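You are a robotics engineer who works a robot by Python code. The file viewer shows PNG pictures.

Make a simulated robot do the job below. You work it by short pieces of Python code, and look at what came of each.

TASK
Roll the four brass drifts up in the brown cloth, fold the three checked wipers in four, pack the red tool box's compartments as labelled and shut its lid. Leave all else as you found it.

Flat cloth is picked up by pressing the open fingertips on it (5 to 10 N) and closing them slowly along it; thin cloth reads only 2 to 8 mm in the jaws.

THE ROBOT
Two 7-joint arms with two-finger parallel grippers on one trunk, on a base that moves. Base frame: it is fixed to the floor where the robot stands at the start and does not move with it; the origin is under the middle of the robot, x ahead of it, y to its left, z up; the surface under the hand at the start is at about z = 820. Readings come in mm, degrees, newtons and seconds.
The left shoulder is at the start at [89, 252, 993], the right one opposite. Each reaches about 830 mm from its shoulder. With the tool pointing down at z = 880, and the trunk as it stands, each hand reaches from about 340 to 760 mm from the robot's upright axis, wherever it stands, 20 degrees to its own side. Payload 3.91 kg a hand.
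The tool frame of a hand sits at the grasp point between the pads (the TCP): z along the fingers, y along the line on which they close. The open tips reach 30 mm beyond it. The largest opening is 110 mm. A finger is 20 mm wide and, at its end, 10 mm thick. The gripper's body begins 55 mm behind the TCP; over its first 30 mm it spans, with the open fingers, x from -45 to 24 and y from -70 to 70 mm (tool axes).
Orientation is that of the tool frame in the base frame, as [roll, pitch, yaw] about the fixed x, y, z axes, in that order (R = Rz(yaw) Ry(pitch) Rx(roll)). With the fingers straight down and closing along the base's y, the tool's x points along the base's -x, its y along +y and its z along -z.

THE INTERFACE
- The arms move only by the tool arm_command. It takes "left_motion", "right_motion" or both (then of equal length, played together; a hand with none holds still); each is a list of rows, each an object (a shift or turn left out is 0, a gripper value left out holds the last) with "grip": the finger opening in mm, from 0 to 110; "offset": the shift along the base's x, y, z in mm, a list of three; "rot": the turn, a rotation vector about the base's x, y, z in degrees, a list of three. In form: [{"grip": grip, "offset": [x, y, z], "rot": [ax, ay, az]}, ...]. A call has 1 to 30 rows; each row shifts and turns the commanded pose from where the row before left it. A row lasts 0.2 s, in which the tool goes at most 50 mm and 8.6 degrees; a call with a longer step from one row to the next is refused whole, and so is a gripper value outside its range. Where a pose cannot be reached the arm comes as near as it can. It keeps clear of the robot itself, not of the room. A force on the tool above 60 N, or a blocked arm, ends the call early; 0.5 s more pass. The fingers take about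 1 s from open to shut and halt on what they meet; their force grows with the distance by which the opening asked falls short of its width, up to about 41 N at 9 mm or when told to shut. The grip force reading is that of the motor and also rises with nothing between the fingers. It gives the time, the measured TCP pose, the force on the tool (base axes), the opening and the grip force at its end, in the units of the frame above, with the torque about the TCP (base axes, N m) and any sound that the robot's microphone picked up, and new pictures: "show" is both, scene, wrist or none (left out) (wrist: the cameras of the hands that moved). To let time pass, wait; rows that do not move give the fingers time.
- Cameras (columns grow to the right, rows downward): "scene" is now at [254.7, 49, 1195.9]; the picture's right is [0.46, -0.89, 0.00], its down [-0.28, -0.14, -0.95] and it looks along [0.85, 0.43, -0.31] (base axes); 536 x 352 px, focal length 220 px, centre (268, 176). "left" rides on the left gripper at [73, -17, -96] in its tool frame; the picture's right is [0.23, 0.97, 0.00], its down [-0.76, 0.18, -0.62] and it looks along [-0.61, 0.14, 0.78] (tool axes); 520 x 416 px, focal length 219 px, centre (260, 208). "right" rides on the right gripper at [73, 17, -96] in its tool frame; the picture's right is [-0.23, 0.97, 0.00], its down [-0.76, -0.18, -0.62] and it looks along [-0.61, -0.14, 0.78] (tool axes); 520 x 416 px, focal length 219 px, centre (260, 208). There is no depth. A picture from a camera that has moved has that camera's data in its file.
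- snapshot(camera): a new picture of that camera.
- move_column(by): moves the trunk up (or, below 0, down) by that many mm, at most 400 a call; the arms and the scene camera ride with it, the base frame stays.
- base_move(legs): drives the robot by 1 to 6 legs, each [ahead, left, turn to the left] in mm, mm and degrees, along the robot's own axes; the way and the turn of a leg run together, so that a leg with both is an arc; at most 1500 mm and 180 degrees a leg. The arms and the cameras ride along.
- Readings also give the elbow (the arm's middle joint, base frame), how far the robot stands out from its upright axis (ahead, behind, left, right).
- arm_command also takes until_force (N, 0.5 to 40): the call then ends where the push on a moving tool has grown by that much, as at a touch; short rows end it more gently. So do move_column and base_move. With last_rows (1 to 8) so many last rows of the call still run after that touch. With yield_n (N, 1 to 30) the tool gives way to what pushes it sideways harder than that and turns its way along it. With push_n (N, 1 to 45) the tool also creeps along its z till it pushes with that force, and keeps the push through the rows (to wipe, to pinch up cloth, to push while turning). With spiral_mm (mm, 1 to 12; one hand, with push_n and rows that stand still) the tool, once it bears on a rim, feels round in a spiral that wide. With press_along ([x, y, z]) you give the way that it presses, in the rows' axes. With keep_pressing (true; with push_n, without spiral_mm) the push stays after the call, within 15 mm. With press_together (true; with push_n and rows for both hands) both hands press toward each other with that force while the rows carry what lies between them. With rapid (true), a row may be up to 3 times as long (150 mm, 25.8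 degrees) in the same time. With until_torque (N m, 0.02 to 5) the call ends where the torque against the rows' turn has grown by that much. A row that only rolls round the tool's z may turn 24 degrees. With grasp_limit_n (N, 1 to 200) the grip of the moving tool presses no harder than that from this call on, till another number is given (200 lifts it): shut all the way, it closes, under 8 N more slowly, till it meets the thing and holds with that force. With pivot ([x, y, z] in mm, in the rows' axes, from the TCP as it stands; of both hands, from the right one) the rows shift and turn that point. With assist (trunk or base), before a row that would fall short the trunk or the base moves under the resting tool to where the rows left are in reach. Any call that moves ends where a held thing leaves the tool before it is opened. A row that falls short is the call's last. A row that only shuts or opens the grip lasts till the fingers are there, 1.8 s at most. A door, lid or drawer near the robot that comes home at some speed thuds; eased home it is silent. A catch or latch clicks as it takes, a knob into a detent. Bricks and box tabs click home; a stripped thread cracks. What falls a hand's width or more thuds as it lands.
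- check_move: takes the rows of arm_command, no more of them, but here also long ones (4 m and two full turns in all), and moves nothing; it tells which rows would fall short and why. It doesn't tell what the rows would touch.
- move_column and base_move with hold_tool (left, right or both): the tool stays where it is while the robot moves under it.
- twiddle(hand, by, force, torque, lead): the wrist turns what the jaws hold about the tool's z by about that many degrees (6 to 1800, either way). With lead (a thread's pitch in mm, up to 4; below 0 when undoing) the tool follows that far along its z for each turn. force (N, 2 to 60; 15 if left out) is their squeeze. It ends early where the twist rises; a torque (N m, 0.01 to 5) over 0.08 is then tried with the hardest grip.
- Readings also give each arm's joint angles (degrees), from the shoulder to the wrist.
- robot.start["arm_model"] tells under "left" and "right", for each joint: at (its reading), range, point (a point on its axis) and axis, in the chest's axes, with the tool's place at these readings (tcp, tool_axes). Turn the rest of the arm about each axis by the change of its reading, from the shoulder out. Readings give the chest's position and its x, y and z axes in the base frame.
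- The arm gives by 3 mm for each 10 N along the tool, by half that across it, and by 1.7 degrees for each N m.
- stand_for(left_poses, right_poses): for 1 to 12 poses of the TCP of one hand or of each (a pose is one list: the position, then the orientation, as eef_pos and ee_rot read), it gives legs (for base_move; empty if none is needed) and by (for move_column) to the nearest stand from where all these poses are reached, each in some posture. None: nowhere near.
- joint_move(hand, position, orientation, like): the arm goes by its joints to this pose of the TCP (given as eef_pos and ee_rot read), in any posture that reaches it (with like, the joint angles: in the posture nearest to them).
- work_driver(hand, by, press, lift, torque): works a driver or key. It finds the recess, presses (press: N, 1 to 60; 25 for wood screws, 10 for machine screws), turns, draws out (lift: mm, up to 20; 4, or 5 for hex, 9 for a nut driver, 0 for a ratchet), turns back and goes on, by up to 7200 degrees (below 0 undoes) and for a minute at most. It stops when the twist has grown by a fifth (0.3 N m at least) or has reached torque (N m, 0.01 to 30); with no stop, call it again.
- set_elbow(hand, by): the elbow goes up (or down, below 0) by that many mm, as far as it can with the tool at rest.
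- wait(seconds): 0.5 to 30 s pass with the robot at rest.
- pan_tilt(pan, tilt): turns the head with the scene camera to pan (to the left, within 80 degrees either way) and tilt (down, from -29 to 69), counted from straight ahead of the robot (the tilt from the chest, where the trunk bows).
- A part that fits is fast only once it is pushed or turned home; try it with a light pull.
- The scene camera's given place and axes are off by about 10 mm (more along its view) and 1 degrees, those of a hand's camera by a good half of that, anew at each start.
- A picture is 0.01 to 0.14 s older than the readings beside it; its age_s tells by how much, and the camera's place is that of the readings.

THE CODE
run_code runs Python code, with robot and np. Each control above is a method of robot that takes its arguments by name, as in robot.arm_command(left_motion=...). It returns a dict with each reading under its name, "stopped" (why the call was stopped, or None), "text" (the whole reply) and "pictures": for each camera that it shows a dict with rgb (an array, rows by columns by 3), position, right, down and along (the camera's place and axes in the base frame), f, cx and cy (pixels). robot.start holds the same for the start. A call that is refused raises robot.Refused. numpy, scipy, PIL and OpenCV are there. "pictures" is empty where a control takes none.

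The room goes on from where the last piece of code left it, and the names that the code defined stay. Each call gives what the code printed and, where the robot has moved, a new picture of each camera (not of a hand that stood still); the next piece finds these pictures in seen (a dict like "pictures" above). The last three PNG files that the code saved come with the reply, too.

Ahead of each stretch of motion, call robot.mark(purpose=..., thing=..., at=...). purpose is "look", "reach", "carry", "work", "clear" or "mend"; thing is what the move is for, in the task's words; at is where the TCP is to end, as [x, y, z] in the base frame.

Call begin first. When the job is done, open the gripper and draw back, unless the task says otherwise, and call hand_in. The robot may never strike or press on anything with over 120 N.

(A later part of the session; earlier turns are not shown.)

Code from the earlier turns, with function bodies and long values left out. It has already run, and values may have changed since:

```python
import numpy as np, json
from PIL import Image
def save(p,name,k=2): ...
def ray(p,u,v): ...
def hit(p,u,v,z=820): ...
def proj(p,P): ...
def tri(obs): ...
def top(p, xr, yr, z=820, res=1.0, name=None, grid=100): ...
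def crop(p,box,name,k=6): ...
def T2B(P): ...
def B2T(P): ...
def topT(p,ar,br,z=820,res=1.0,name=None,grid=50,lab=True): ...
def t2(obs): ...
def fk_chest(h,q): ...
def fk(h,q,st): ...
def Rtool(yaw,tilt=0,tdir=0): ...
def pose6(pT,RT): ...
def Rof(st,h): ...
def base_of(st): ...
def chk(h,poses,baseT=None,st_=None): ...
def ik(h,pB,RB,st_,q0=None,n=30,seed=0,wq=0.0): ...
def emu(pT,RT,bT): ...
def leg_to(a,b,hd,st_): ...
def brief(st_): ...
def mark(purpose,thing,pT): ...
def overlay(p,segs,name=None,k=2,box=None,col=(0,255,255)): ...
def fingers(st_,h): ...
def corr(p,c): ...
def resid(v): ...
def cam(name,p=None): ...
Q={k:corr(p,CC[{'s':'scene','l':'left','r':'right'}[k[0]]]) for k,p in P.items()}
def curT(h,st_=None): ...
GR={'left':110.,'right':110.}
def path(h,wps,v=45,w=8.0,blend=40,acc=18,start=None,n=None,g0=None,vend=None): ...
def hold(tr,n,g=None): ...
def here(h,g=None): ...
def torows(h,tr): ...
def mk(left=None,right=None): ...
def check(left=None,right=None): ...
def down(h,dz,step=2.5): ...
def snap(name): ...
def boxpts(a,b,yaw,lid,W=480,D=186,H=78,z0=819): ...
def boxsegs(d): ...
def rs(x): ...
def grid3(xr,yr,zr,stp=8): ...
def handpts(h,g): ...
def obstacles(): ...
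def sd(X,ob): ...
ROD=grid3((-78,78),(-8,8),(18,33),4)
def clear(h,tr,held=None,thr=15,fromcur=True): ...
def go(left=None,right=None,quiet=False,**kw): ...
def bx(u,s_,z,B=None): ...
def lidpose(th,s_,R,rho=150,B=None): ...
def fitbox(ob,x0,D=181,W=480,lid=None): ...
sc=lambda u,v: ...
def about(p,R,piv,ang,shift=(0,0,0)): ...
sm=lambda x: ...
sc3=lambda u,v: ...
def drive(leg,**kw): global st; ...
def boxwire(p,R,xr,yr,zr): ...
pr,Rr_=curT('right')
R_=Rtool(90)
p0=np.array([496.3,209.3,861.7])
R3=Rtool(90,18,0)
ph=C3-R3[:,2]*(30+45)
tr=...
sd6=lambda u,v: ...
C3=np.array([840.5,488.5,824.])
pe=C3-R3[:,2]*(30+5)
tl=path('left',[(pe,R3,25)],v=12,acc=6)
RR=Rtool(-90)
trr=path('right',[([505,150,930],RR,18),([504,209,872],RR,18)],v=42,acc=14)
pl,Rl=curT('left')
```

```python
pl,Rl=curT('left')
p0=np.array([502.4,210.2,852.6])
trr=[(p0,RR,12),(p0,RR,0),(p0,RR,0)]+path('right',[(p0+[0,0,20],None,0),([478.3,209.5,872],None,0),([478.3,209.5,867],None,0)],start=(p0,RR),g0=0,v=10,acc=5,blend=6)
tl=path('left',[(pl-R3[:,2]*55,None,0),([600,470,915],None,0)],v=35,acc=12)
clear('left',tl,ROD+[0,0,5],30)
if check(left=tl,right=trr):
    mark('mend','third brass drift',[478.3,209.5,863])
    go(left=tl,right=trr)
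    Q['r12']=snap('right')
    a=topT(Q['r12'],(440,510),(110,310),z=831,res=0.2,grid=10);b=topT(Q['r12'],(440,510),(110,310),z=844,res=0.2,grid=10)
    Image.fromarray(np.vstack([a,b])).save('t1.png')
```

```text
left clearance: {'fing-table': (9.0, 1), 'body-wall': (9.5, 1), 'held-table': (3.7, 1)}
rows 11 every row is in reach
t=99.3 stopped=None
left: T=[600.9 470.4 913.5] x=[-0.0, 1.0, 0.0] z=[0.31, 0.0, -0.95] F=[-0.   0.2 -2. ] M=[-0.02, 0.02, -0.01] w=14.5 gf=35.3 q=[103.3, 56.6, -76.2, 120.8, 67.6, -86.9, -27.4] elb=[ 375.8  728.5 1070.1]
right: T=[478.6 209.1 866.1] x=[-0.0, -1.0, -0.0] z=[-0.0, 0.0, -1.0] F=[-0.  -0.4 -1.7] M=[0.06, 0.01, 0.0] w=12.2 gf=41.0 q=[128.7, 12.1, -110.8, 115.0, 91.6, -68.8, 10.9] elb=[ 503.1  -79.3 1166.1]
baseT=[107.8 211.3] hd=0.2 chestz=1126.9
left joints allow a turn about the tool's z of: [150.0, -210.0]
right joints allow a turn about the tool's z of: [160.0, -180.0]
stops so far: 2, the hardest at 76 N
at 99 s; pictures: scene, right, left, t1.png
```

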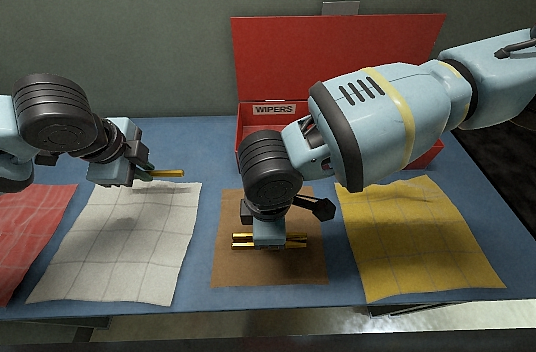

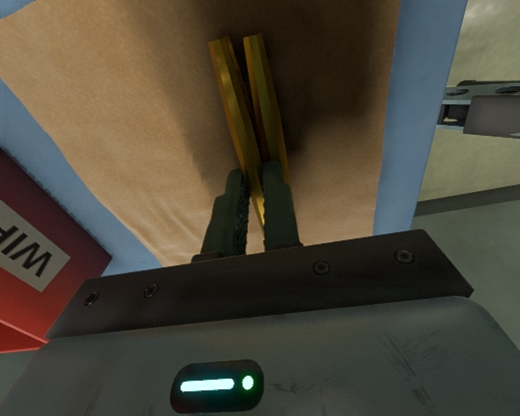

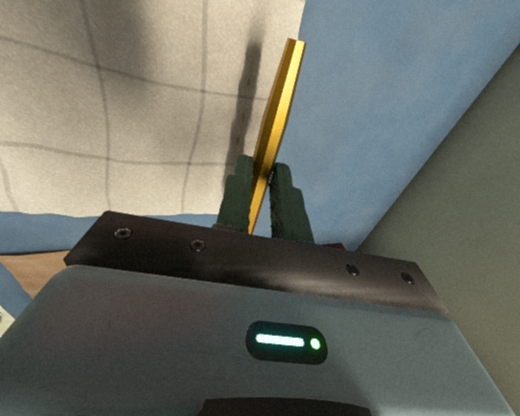

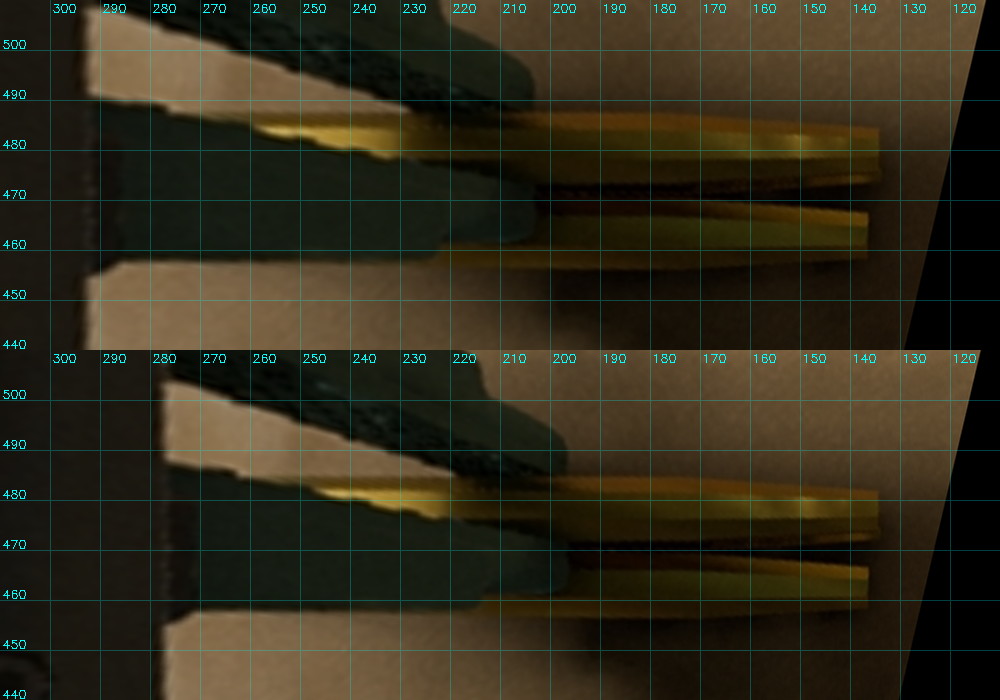

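```python
pr,Rr_=curT('right')
mark('mend','third brass drift',[478.6,209.2,863])
go(right=[(np.array([478.7,209.2,z]),RR,0) for z in (865,864,863,862,861)],until_force=2)
pr,Rr_=curT('right')
trr=[(pr,RR,12),(pr,RR,15.5),(pr+[0,0,1],RR,19)]+path('right',[(pr+[0,0,45],None,30),([430,40,915],None,40)],start=(pr,RR),g0=19,v=35,acc=10,blend=20)
R3b=Rtool(90,26,0)
tl=here('left')*7+path('left',[([480,300,905],R3b,0),([455,210,885],R3b,0)],v=35,acc=12)
clear('left',tl,ROD+[0,0,5],30)
if check(left=tl,right=trr):
    mark('carry','fourth brass drift',[455,210,885])
    go(left=tl,right=trr)
    Q['l12']=snap('left');Q['s16']=snap('scene')
    a=topT(Q['l12'],(440,520),(110,310),z=832,res=0.2,grid=10);b=topT(Q['l12'],(440,520),(110,310),z=858,res=0.2,grid=10)
    Image.fromarray(np.vstack([a,b])).save('t1.png');crop(Q['l12'],(160,0,400,250),'c.png',4)
```

```text
t=100.6 stopped=stopped in row 4 (right hand): the force on the tool changed by as much as was asked; the commanded pose now lies on the row's line, as far along as the tool got
left: T=[601.1 470.4 913.7] x=[-0.0, 1.0, -0.0] z=[0.31, -0.0, -0.95] F=[-0.2  0.1 -1.4] M=[-0.01, 0.01, 0.0] w=14.5 gf=35.8 q=[103.3, 56.7, -76.1, 120.9, 67.6, -86.9, -27.4] elb=[ 376.4  729.5 1070.1]
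right: T=[479.3 209.2 865.2] x=[0.0, -1.0, -0.0] z=[-0.0, 0.0, -1.0] F=[ 0.2 -0.2 -1.7] M=[0.02, 0.03, 0.0] w=12.2 gf=40.9 q=[128.6, 12.1, -110.8, 114.9, 91.4, -68.8, 10.9] elb=[ 503.   -79.3 1165. ]
baseT=[107.8 211.3] hd=0.2 chestz=1126.7
right joints allow a turn about the tool's z of: [160.0, -180.0]
stops so far: 2, the hardest at 76 N
stopped in row 4 (right hand): the force on the tool changed by as much as was asked; the commanded pose now lies on the row's line, as far along as the tool got
left clearance: {'held-table': (29.3, 19)}
rows 19 every row is in reach
t=104.6 stopped=None
left: T=[455.5 209.4 884.6] x=[0.0, 1.0, 0.0] z=[0.44, 0.0, -0.9] F=[-0.1  0.  -0.8] M=[-0.03, 0.09, 0.0] w=14.5 gf=35.3 q=[114.5, 8.1, -99.6, 129.1, 58.4, -98.3, 30.9] elb=[ 506.9  485.2 1088.9]
right: T=[429.4  40.5 914.7] x=[0.0, -1.0, 0.0] z=[0.01, -0.0, -1.0] F=[ 0.1 -0.   0. ] M=[0.02, 0.01, 0.0] w=40.3 gf=0.1 q=[138.6, 45.4, -114.0, 142.3, 91.0, -73.5, 3.9] elb=[ 418.1 -254.6 1193. ]
baseT=[107.8 211.3] hd=0.2 chestz=1126.8
left joints allow a turn about the tool's z of: [220.0, -150.0]
right joints allow a turn about the tool's z of: [170.0, -170.0]
stops so far: 2, the hardest at 76 N
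at 105 s; pictures: scene, right, left, t1.png, c.png
```

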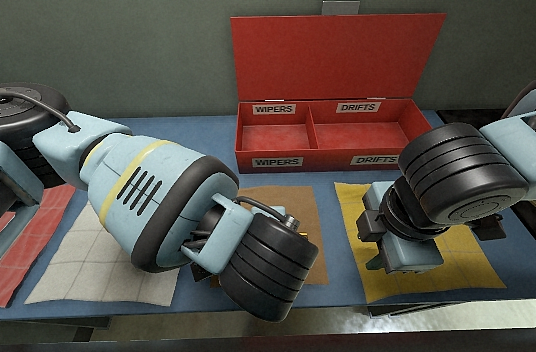

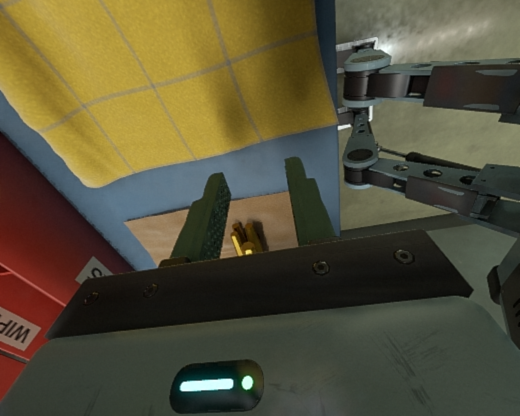

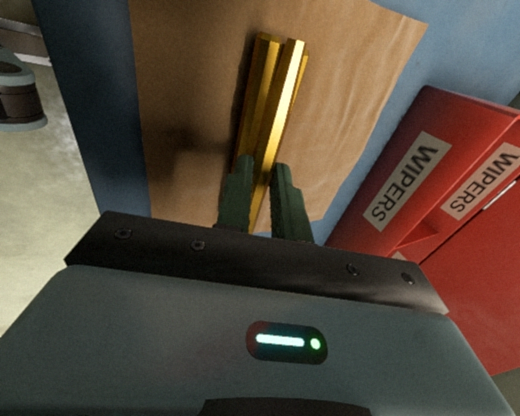

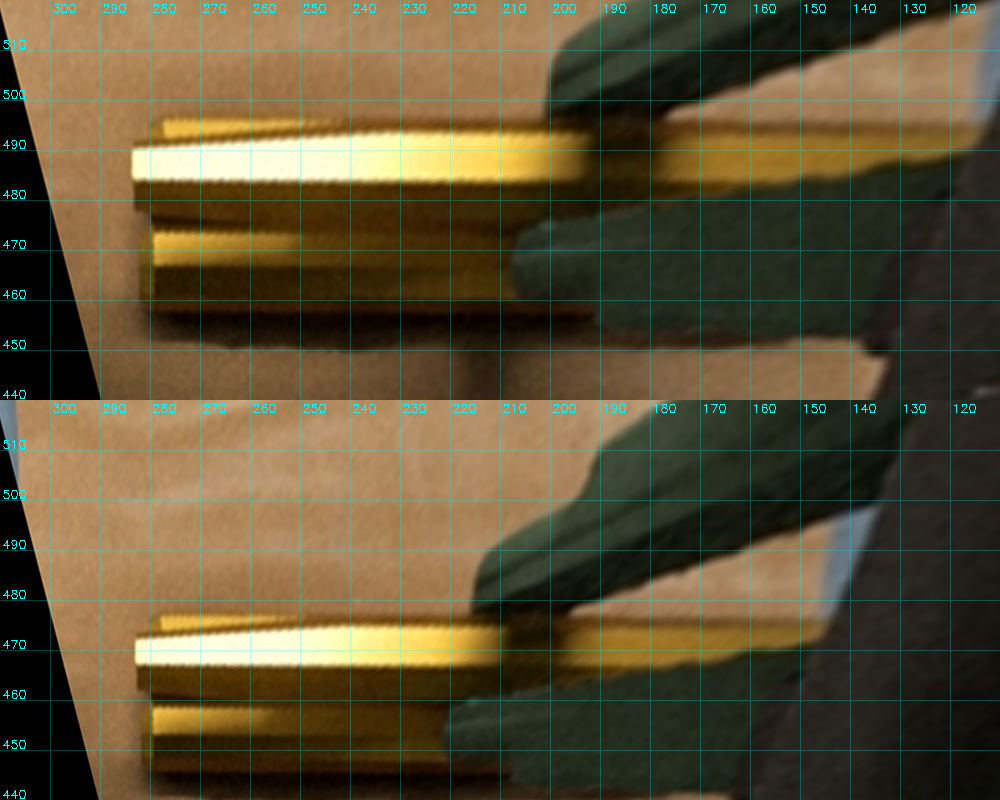

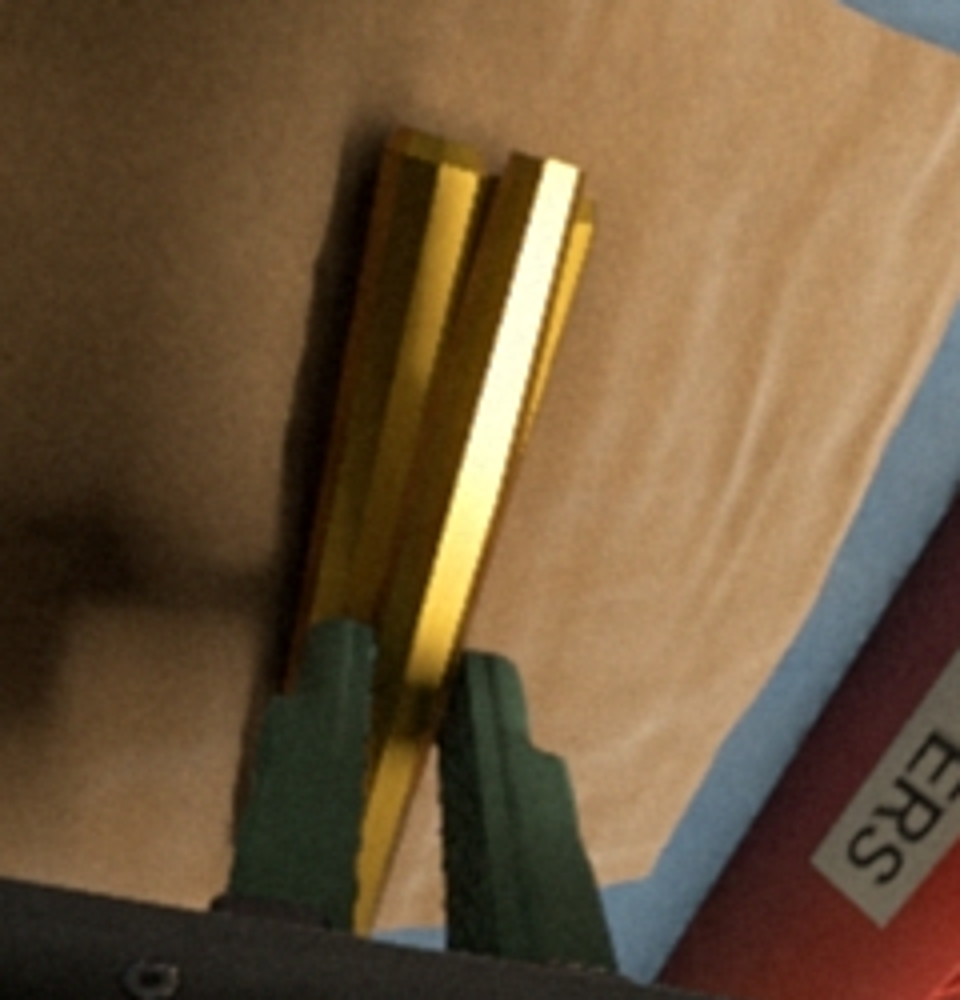

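```python
mark('carry','fourth brass drift',[456.3,209,863])
go(left=[(np.array([456.3,209,z]),R3b,0) for z in (880,875,871,868,866,864.5,863,861.5,860,858.5)],until_force=2.5)
Q['r13']=snap('right');crop(Q['r13'],(190,190,310,270),'c.png',8)
```

```text
t=106.3 stopped=stopped in row 6 (left hand): the force on the tool changed by as much as was asked; the commanded pose now lies on the row's line, as far along as the tool got
left: T=[456.4 208.9 868.3] x=[0.0, 1.0, 0.0] z=[0.44, -0.0, -0.9] F=[-1.1  0.4  4.2] M=[-0.01, -0.06, -0.01] w=14.9 gf=35.8 q=[112.9, 8.1, -101.6, 128.2, 55.7, -97.4, 30.9] elb=[ 505.8  484.5 1078.9]
right: T=[429.3  40.5 914.8] x=[0.0, -1.0, 0.0] z=[0.01, -0.0, -1.0] F=[0.1 0.1 0.1] M=[0.01, 0.02, 0.0] w=40.3 gf=0.0 q=[138.6, 45.4, -114.0, 142.3, 91.0, -73.5, 3.9] elb=[ 418.1 -254.6 1193. ]
baseT=[107.8 211.3] hd=0.2 chestz=1126.8
left joints allow a turn about the tool's z of: [220.0, -150.0]
stops so far: 2, the hardest at 76 N
stopped in row 6 (left hand): the force on the tool changed by as much as was asked; the commanded pose now lies on the row's line, as far along as the tool got
at 107 s; pictures: scene, left, c.png
```

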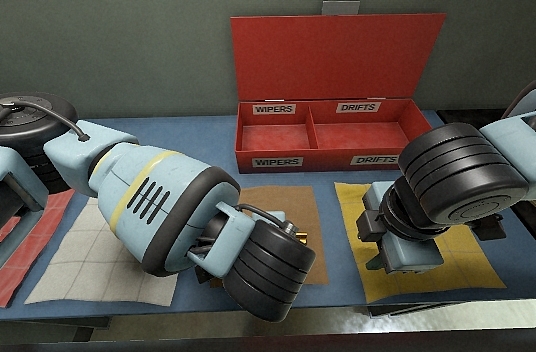

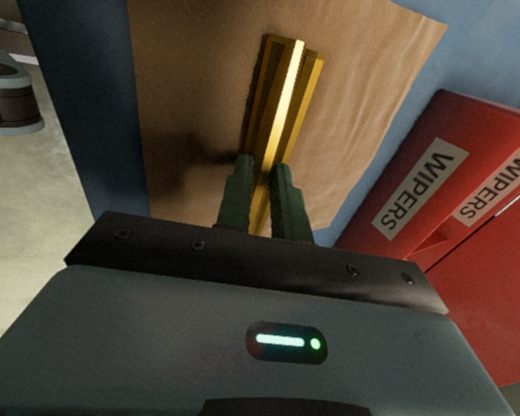

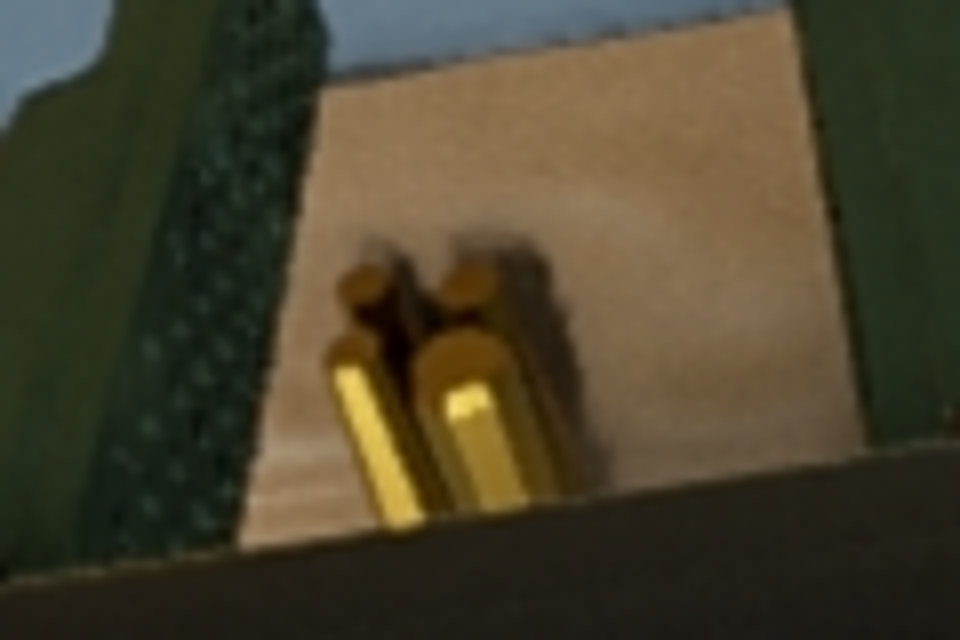

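```python
pl,Rl=curT('left')
RLh,RRh=Rtool(90),Rtool(-90)
tl=[(pl,R3b,14.5),(pl,R3b,18.5),(pl,R3b,23)]+path('left',[(pl-R3b[:,2]*30,None,28),([419,285,895],RLh,32),([417,295,862],RLh,32)],start=(pl,R3b),g0=23,v=25,acc=8,blend=15)
trr=here('right')*6+path('right',[([416,115,895],RRh,32),([414.5,122,863],RRh,32)],v=25,acc=8,blend=15)
if check(left=tl,right=trr):
    mark('reach','near edge of the brown cloth',[417,295,850])
    go(left=tl,right=trr)
    Q['l13']=snap('left');Q['r14']=snap('right')
    a=topT(Q['l13'],(370,530),(170,340),z=818,res=0.28,grid=10);b=topT(Q['r14'],(370,530),(80,250),z=820,res=0.28,grid=10)
    Image.fromarray(np.hstack([a,b])).save('t1.png')
```

```text
rows 14 every row is in reach
t=109.8 stopped=None
left: T=[416.8 295.3 862.3] x=[-0.0, 1.0, -0.0] z=[0.0, -0.0, -1.0] F=[-0.2  0.7  0.4] M=[-0.08, -0.06, 0.0] w=31.7 gf=0.0 q=[106.7, 28.4, -93.1, 134.5, 76.5, -91.0, 16.3] elb=[ 474.7  598.6 1054.1]
right: T=[414.7 122.  863.4] x=[0.0, -1.0, -0.0] z=[-0.0, 0.0, -1.0] F=[ 0.  -0.2  0.1] M=[0.04, 0.02, 0.0] w=31.0 gf=0.2 q=[129.4, 26.1, -114.4, 136.3, 82.8, -69.2, 19.5] elb=[ 483.1 -158.2 1165. ]
baseT=[107.8 211.3] hd=0.2 chestz=1127.2
left joints allow a turn about the tool's z of: [190.0, -160.0]
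right joints allow a turn about the tool's z of: [150.0, -190.0]
stops so far: 2, the hardest at 76 N
at 110 s; pictures: scene, right, left, t1.png
```

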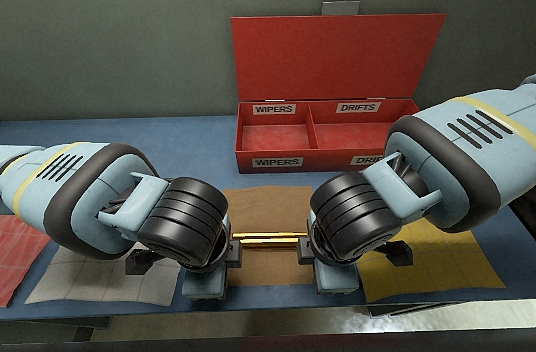

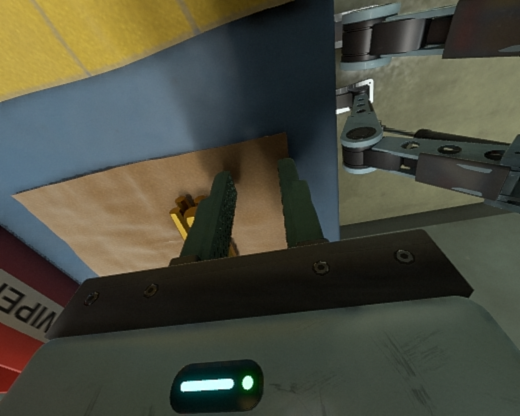

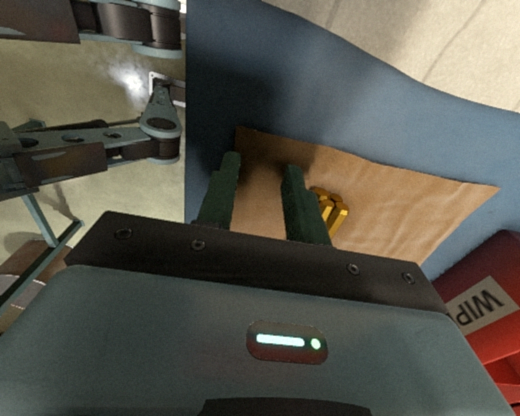

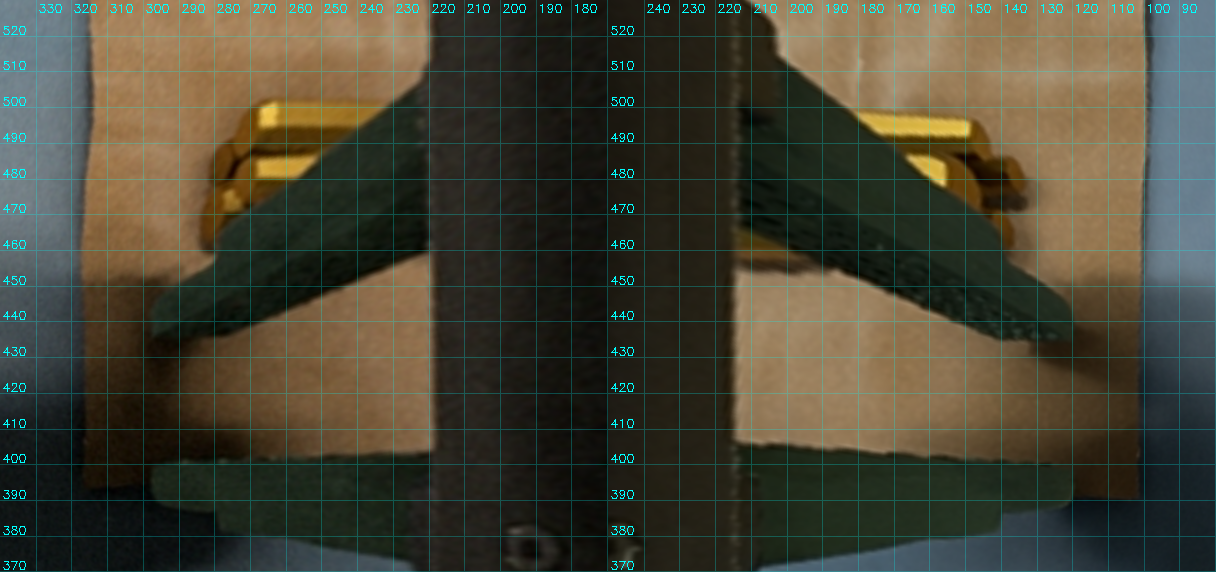

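```python
pl,_=curT('left');pr,_=curT('right')
mark('work','near edge of the brown cloth',[417,295,848])
tl=[(pl+[0,0,-4],RLh,32),(pl+[0,0,-6],RLh,32)];trr=[(pr+[-0.5,0,-4],RRh,32),(pr+[-0.5,0,-6],RRh,32)]
go(left=tl+hold(tl,5),right=trr+hold(trr,5),push_n=7)
```

```text
t=111.5 stopped=None
left: T=[416.3 295.3 848.7] x=[-0.0, 1.0, -0.0] z=[0.0, 0.0, -1.0] F=[0.1 0.7 7.4] M=[0.0, 0.03, 0.0] w=31.7 gf=0.1 q=[105.2, 28.4, -94.6, 133.8, 74.1, -90.3, 15.9] elb=[ 472.5  598.2 1045.1]
right: T=[413.6 122.1 850.5] x=[0.0, -1.0, 0.0] z=[0.0, -0.0, -1.0] F=[ 0.7 -1.   5.5] M=[0.02, 0.08, 0.02] w=31.0 gf=0.0 q=[127.8, 25.2, -115.7, 135.8, 80.2, -69.2, 20.6] elb=[ 485.9 -153.9 1155.9]
baseT=[107.8 211.3] hd=0.2 chestz=1127.3
left joints allow a turn about the tool's z of: [190.0, -160.0]
right joints allow a turn about the tool's z of: [150.0, -190.0]
stops so far: 2, the hardest at 76 N
at 112 s; pictures: scene, right, left
```

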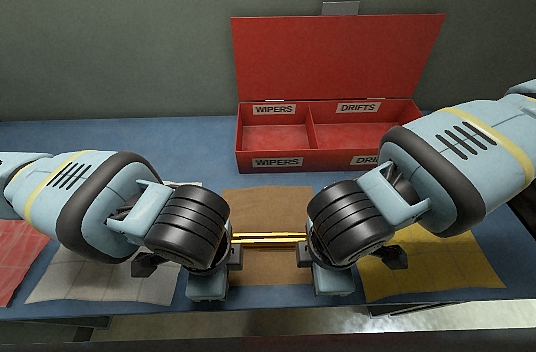

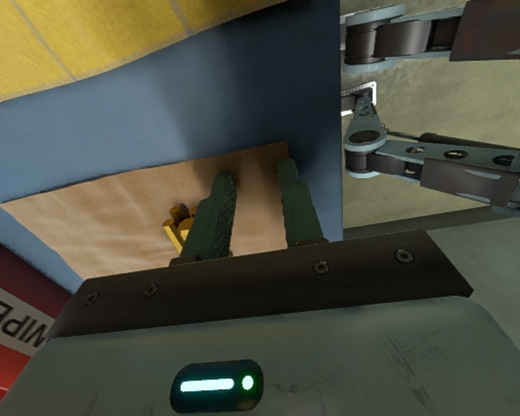

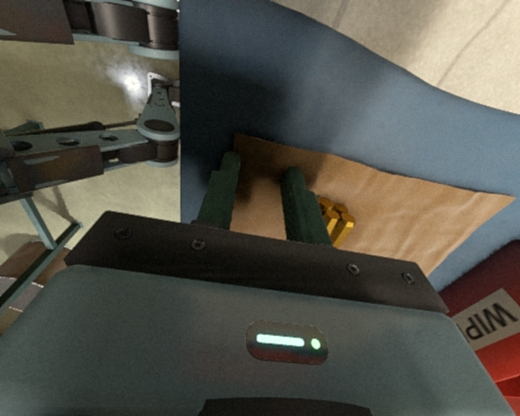

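```python
def closing(h,gs,dirv,frac=0.5,R=None):
    p,R_=curT(h);g0=GR[h];R_=R_ if R is None else R
    return [(p+np.array(dirv,float)*frac*(g0-max(g,3)),R_,g) for g in gs]
gs=[32,28,24,20,16,12,6,0,0,0]
mark('work','near edge of the brown cloth',[430,295,848])
go(left=closing('left',gs,[1,0,0],0.45),right=closing('right',gs,[1,0,0],0.45),push_n=7)
Q['l14']=snap('left');Q['r15']=snap('right')
def two(a,b,name,box=(160,90,380,260),k=3):
    f=lambda p:np.array(Image.fromarray(p['rgb']).crop(box).resize(((box[2]-box[0])*k,(box[3]-box[1])*k),Image.BICUBIC))
    Image.fromarray(np.hstack([f(a),f(b)])).save(name)
two(Q['l14'],Q['r15'],'c.png')
```

```text
t=113.8 stopped=None
left: T=[428.4 294.7 848.5] x=[-0.01, 1.0, 0.0] z=[0.0, 0.0, -1.0] F=[-1.4  0.8  7.9] M=[0.01, -0.01, 0.0] w=1.7 gf=30.3 q=[105.4, 28.6, -94.1, 131.6, 74.7, -90.0, 13.6] elb=[ 472.3  600.6 1046.8]
right: T=[425.9 121.8 850.3] x=[0.01, -1.0, 0.0] z=[0.0, 0.0, -1.0] F=[-1.6 -1.2  8.8] M=[-0.05, 0.12, 0.02] w=7.9 gf=10.7 q=[127.7, 26.1, -115.5, 133.8, 81.0, -68.9, 17.4] elb=[ 484.1 -158.5 1155. ]
baseT=[107.8 211.3] hd=0.2 chestz=1127.2
left joints allow a turn about the tool's z of: [190.0, -170.0]
right joints allow a turn about the tool's z of: [160.0, -190.0]
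stops so far: 2, the hardest at 76 N
at 114 s; pictures: scene, right, left, c.png
```

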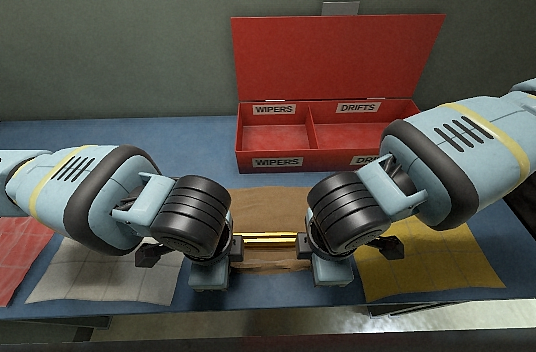

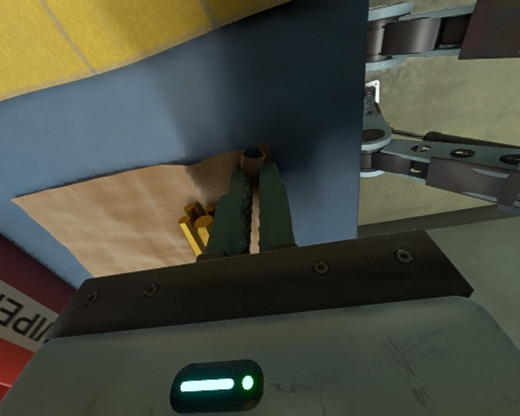

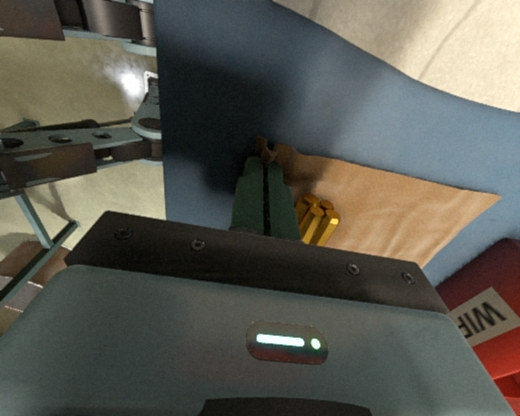

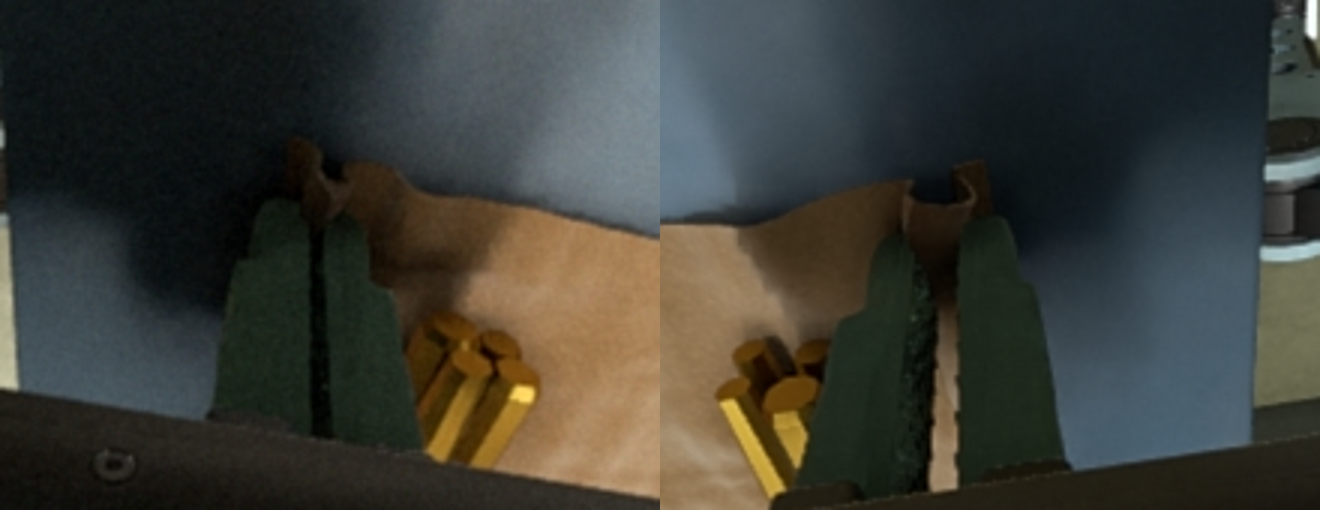

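```python
st=robot.wait(seconds=0.6);brief(st)
Q['l14']=snap('left');Q['r15']=snap('right');Q['s17']=snap('scene')
two(Q['l14'],Q['r15'],'c.png');crop(Q['s17'],(190,170,350,310),'d.png',6)
```

```text
t=114.4 stopped=None
left: T=[428.4 294.7 848.5] x=[-0.01, 1.0, 0.0] z=[-0.0, 0.0, -1.0] F=[-1.5  0.6  8.3] M=[0.05, -0.01, 0.01] w=1.7 gf=31.2 q=[105.4, 28.6, -94.1, 131.6, 74.7, -90.0, 13.6] elb=[ 472.3  600.6 1046.8]
right: T=[426.  121.8 850.3] x=[0.01, -1.0, 0.0] z=[0.0, 0.0, -1.0] F=[-1.9 -0.9  8.1] M=[0.0, 0.09, 0.01] w=7.9 gf=10.4 q=[127.7, 26.0, -115.5, 133.8, 81.1, -68.9, 17.4] elb=[ 484.1 -158.5 1155. ]
baseT=[107.8 211.3] hd=0.2 chestz=1127.2
stops so far: 2, the hardest at 76 N
at 114 s; pictures: scene, c.png, d.png
```

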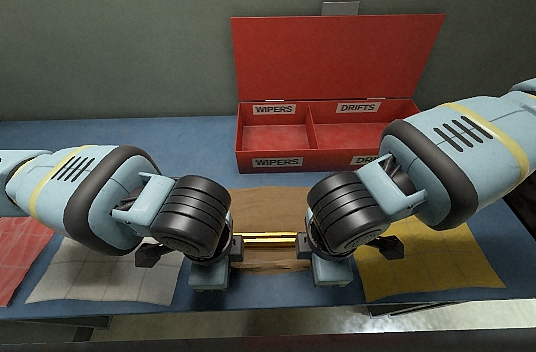

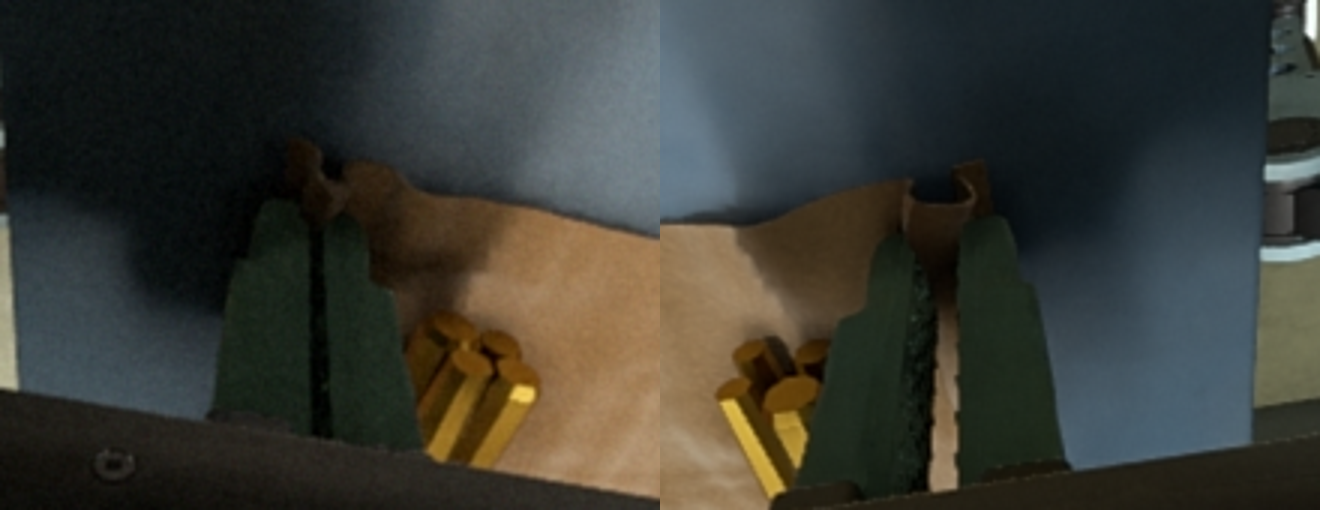

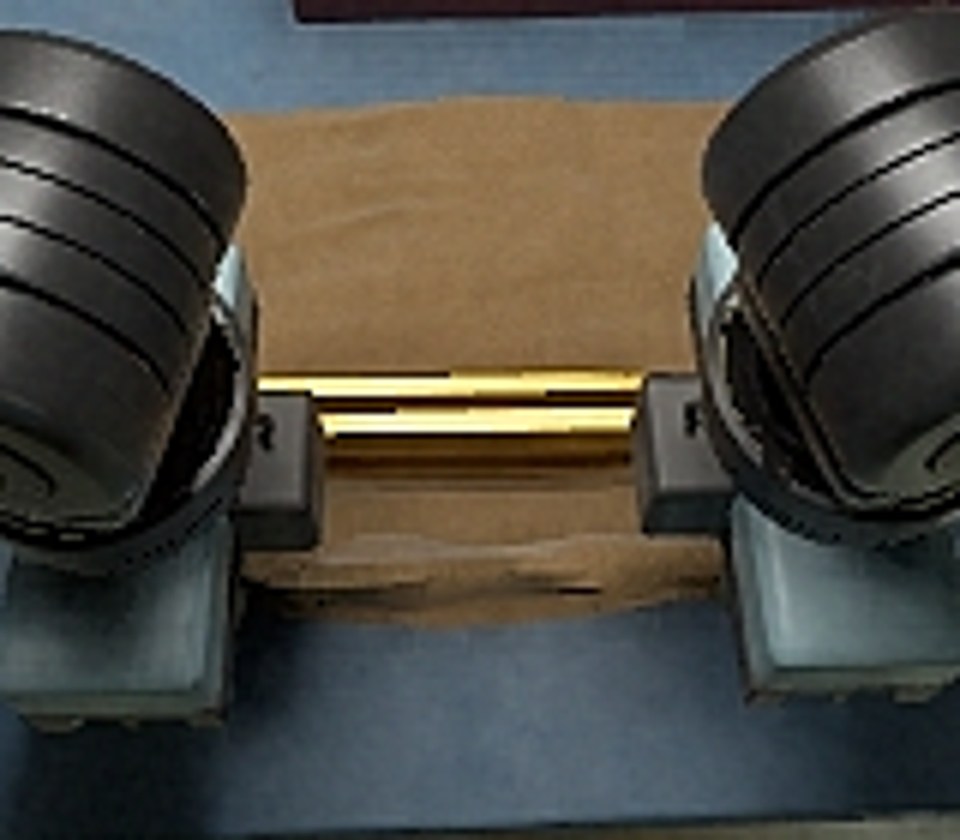

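```python
pl,Rl=curT('left');pr,Rr_=curT('right');PL0,PR0=pl.copy(),pr.copy()
arc=[(0,2.5),(0.5,6),(2,11),(4.5,16.5),(8,21.5),(12.5,26),(17.5,29.5),(22,31.5),(25,32.5)]   # the arm's command lies 2.5 mm under the measured pose
tl=[(pl+[x*1.12,0.1*i,z+2.5],RLh,0) for i,(x,z) in enumerate(arc)]
trr=[(pr+[x,-0.1*i,z+2.5],RRh,0) for i,(x,z) in enumerate(arc)]
GR['right']=6
mark('work','near edge of the brown cloth',tl[-1][0])
go(left=tl,right=trr)
Q['l15']=snap('left');Q['r16']=snap('right');Q['s18']=snap('scene')
two(Q['l15'],Q['r16'],'c.png');crop(Q['s18'],(190,170,350,310),'d.png',6)
```

```text
t=116.7 stopped=None
left: T=[457.2 296.  881.2] x=[0.0, 1.0, 0.0] z=[0.0, -0.0, -1.0] F=[-0.1 -1.   0.6] M=[-0.07, -0.04, 0.01] w=1.7 gf=30.3 q=[108.9, 29.4, -89.8, 128.3, 80.7, -91.6, 8.6] elb=[ 474.5  604.2 1067. ]
right: T=[452.3 120.7 883. ] x=[-0.0, -1.0, -0.0] z=[0.0, -0.0, -1.0] F=[ 0.1  1.2 -0.3] M=[0.08, 0.05, 0.01] w=7.9 gf=10.1 q=[131.1, 28.3, -111.8, 130.8, 88.3, -70.9, 11.1] elb=[ 476.8 -169.6 1173.9]
baseT=[107.8 211.3] hd=0.2 chestz=1127.1
left joints allow a turn about the tool's z of: [180.0, -170.0]
right joints allow a turn about the tool's z of: [160.0, -180.0]
stops so far: 2, the hardest at 76 N
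at 117 s; pictures: scene, right, left, c.png, d.png
```

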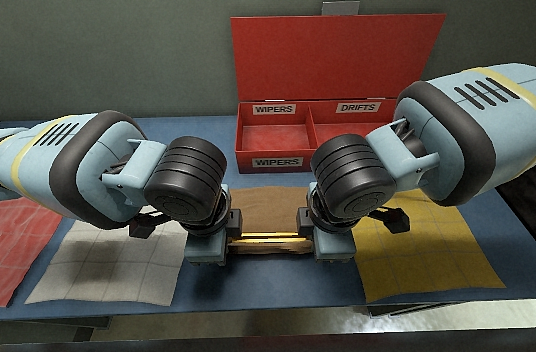

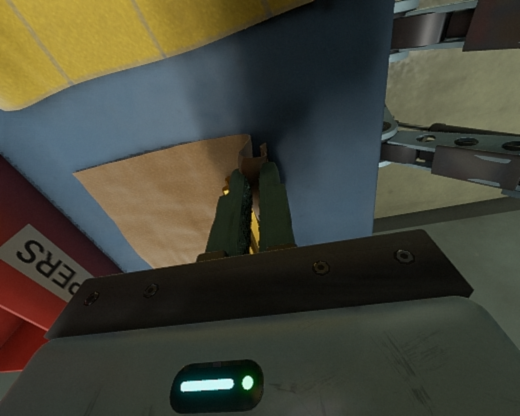

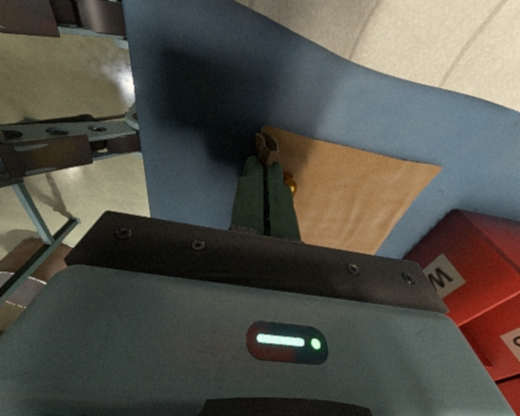

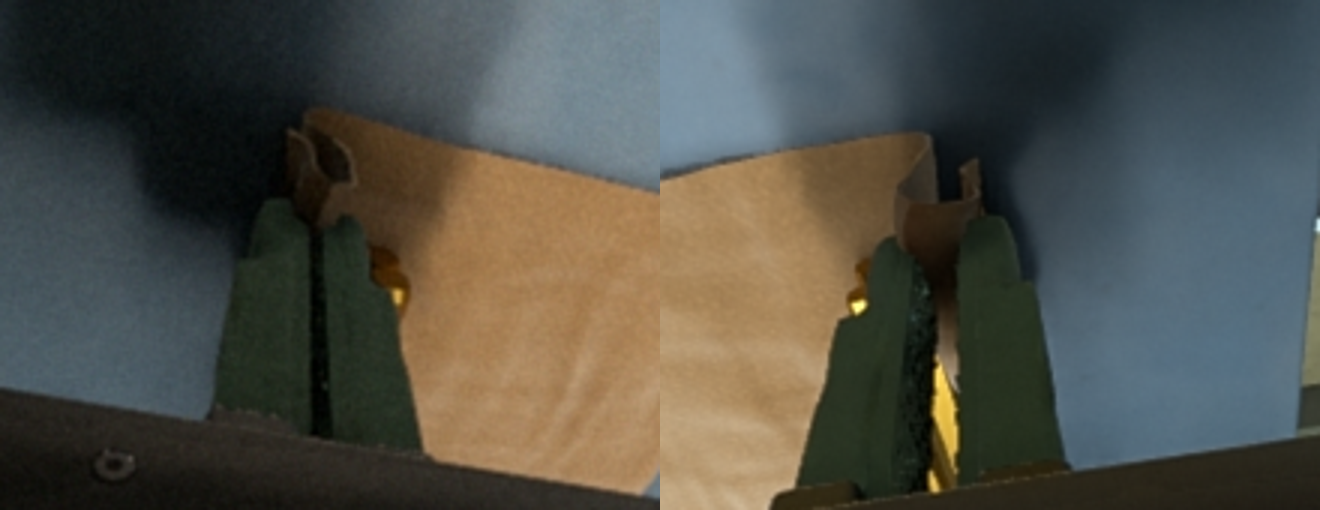

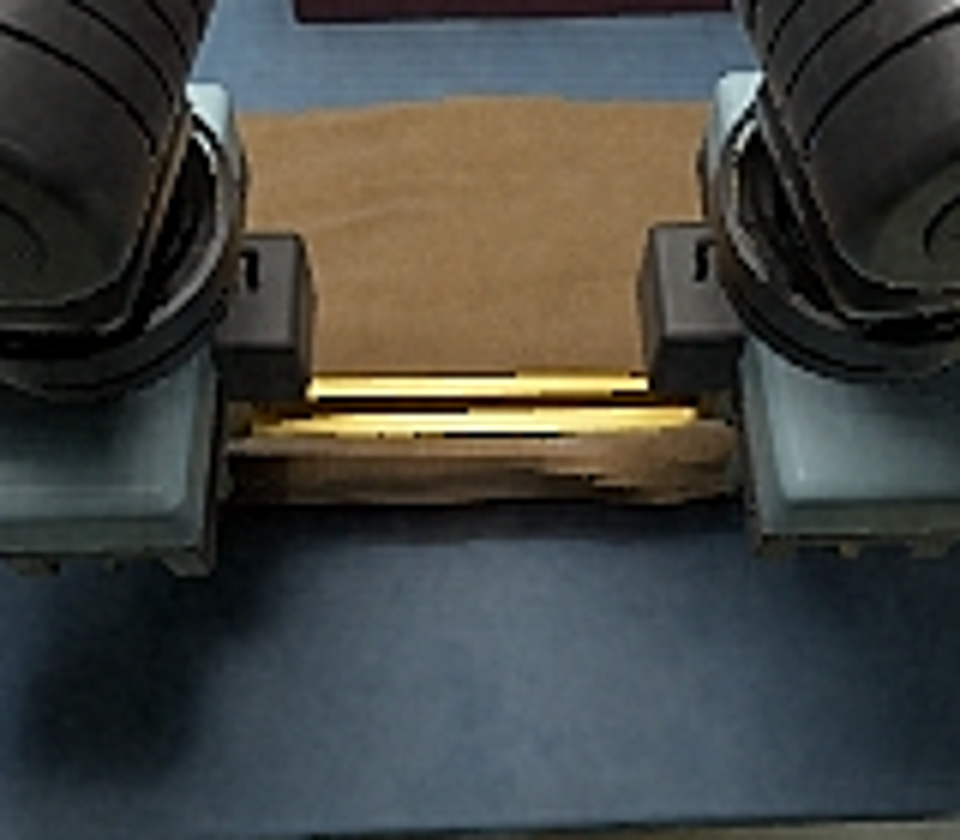

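```python
pl,_=curT('left');pr,_=curT('right')
seq=[(3,0.3,0),(6,0.5,0),(8,0.5,0),(10,0.5,13),(14,0.5,16),(19,0.3,16),(24,0,16),(29,-0.5,16),(34,-1,16),(38,-1.5,16),(40,-2,16)]
tl=[(pl+[x,0,z],RLh,g) for x,z,g in seq];trr=[(pr+[x,0,z],RRh,g) for x,z,g in seq]
mark('work','brown cloth',tl[-1][0])
go(left=tl,right=trr)
Q['l16']=snap('left');Q['r17']=snap('right');Q['s19']=snap('scene')
two(Q['l16'],Q['r17'],'c.png');crop(Q['s19'],(190,170,350,310),'d.png',6)
```

```text
t=119.3 stopped=None
left: T=[497.7 296.5 879.8] x=[0.0, 1.0, 0.0] z=[0.0, -0.0, -1.0] F=[-0.4  0.4  0.5] M=[-0.02, -0.07, 0.0] w=16.5 gf=0.0 q=[109.2, 29.4, -89.1, 120.9, 81.3, -91.0, 1.1] elb=[ 474.5  604.1 1068.9]
right: T=[491.9 120.9 880.8] x=[-0.0, -1.0, -0.0] z=[0.0, -0.0, -1.0] F=[-0.1 -0.3  0.1] M=[0.05, 0.01, 0.0] w=15.5 gf=0.0 q=[131.0, 28.3, -112.1, 123.4, 90.5, -70.6, 3.2] elb=[ 476.6 -169.8 1172.9]
baseT=[107.8 211.3] hd=0.2 chestz=1126.9
left joints allow a turn about the tool's z of: [170.0, -170.0]
right joints allow a turn about the tool's z of: [170.0, -170.0]
stops so far: 2, the hardest at 76 N
at 119 s; pictures: scene, right, left, c.png, d.png
```

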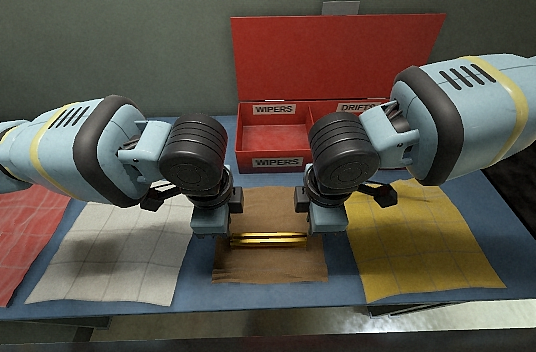

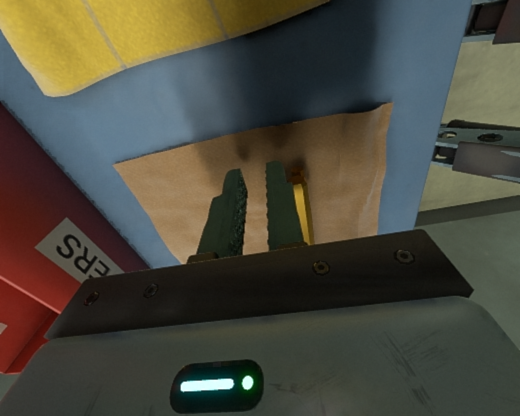

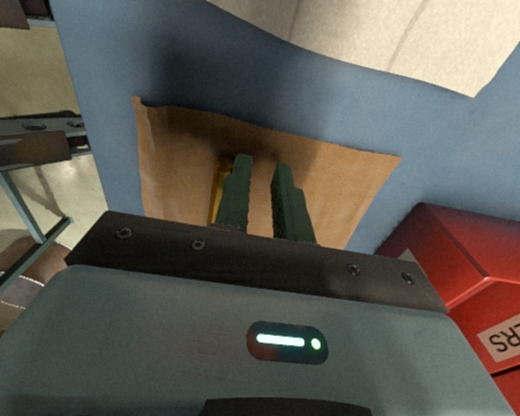

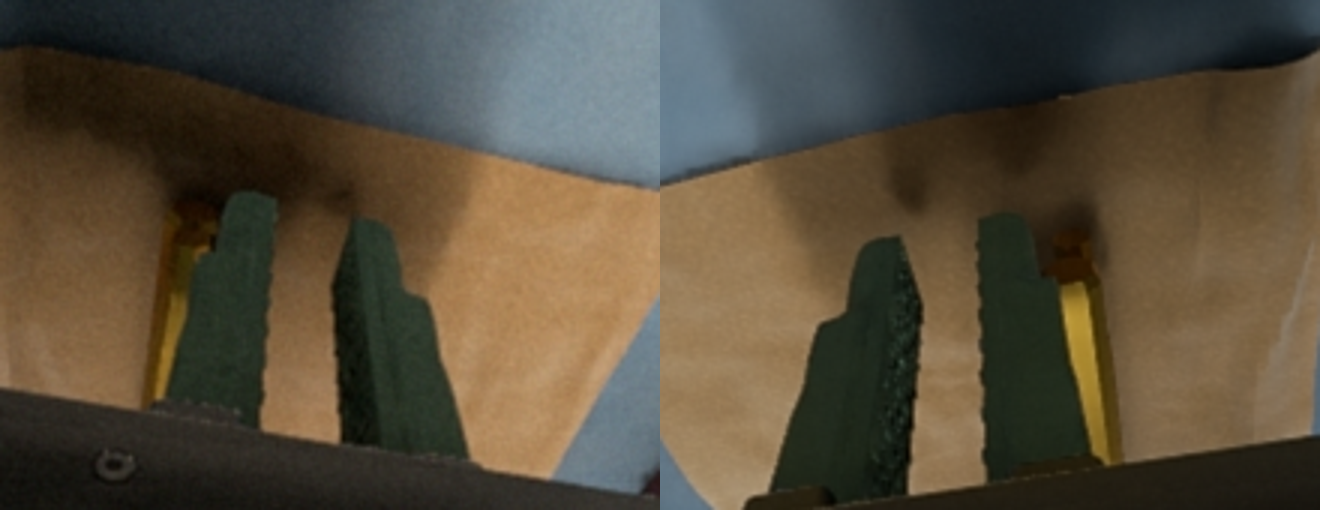

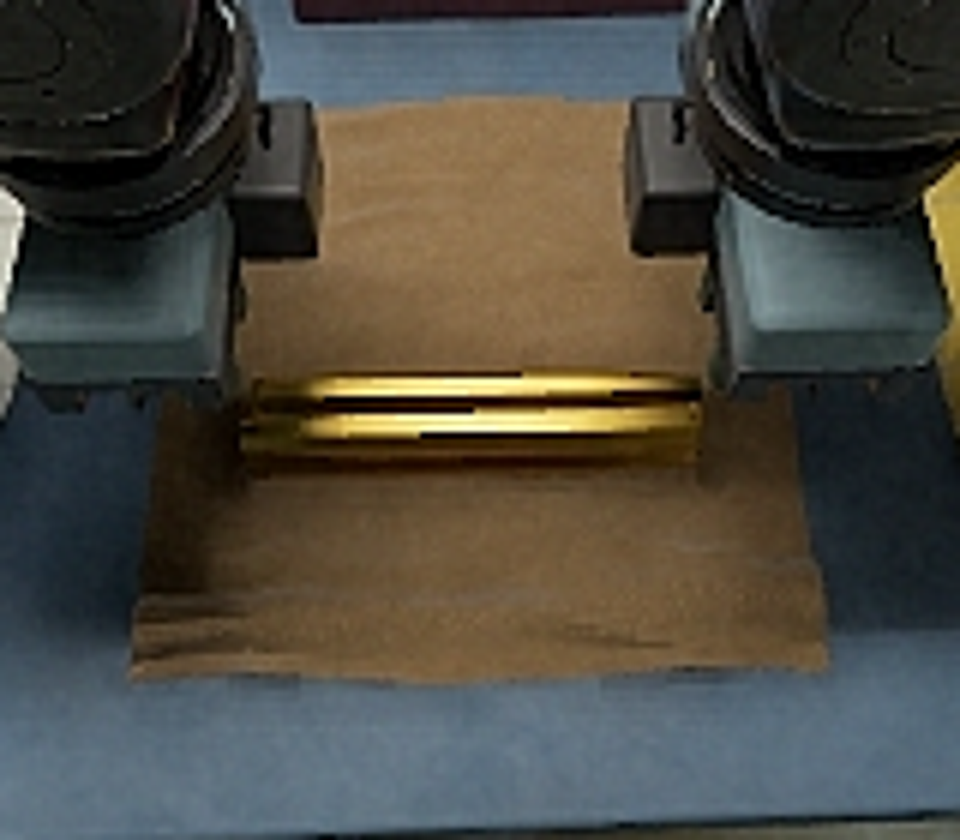

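```python
pl,_=curT('left');pr,_=curT('right')
tl=path('left',[(pl+[-10,0,10],RLh,18),([415,294,888],RLh,21),([410,294,862],RLh,21)],v=25,acc=9,blend=15)
trr=path('right',[(pr+[-10,0,10],RRh,18),([412,123,889],RRh,21),([407,123,863],RRh,21)],v=25,acc=9,blend=15)
if check(left=tl,right=trr):
    mark('mend','near edge of the brown cloth',[410,294,850])
    go(left=tl,right=trr)
    Q['l17']=snap('left');Q['r18']=snap('right')
    a=topT(Q['l17'],(370,470),(220,340),z=819,res=0.2,grid=10);b=topT(Q['r18'],(370,470),(80,200),z=821,res=0.2,grid=10)
    Image.fromarray(np.hstack([a,b])).save('t1.png')
```

```text
rows 8 every row is in reach
t=121.4 stopped=None
left: T=[410.1 293.8 861.2] x=[-0.01, 1.0, 0.0] z=[-0.0, -0.0, -1.0] F=[0.1 0.1 0.1] M=[-0.02, 0.01, 0.0] w=19.5 gf=0.1 q=[106.2, 27.7, -93.4, 135.2, 76.1, -91.3, 17.9] elb=[ 475.5  595.2 1051.2]
right: T=[406.8 122.8 863.1] x=[0.0, -1.0, 0.0] z=[0.0, 0.0, -1.0] F=[ 0.1 -0.   0.2] M=[0.01, 0.01, 0.0] w=21.4 gf=0.0 q=[129.0, 25.3, -114.3, 137.6, 81.8, -69.7, 21.7] elb=[ 484.6 -154.5 1164.2]
baseT=[107.8 211.3] hd=0.2 chestz=1127.6
left joints allow a turn about the tool's z of: [190.0, -160.0]
right joints allow a turn about the tool's z of: [150.0, -190.0]
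stops so far: 2, the hardest at 76 N
at 121 s; pictures: scene, right, left, t1.png
```

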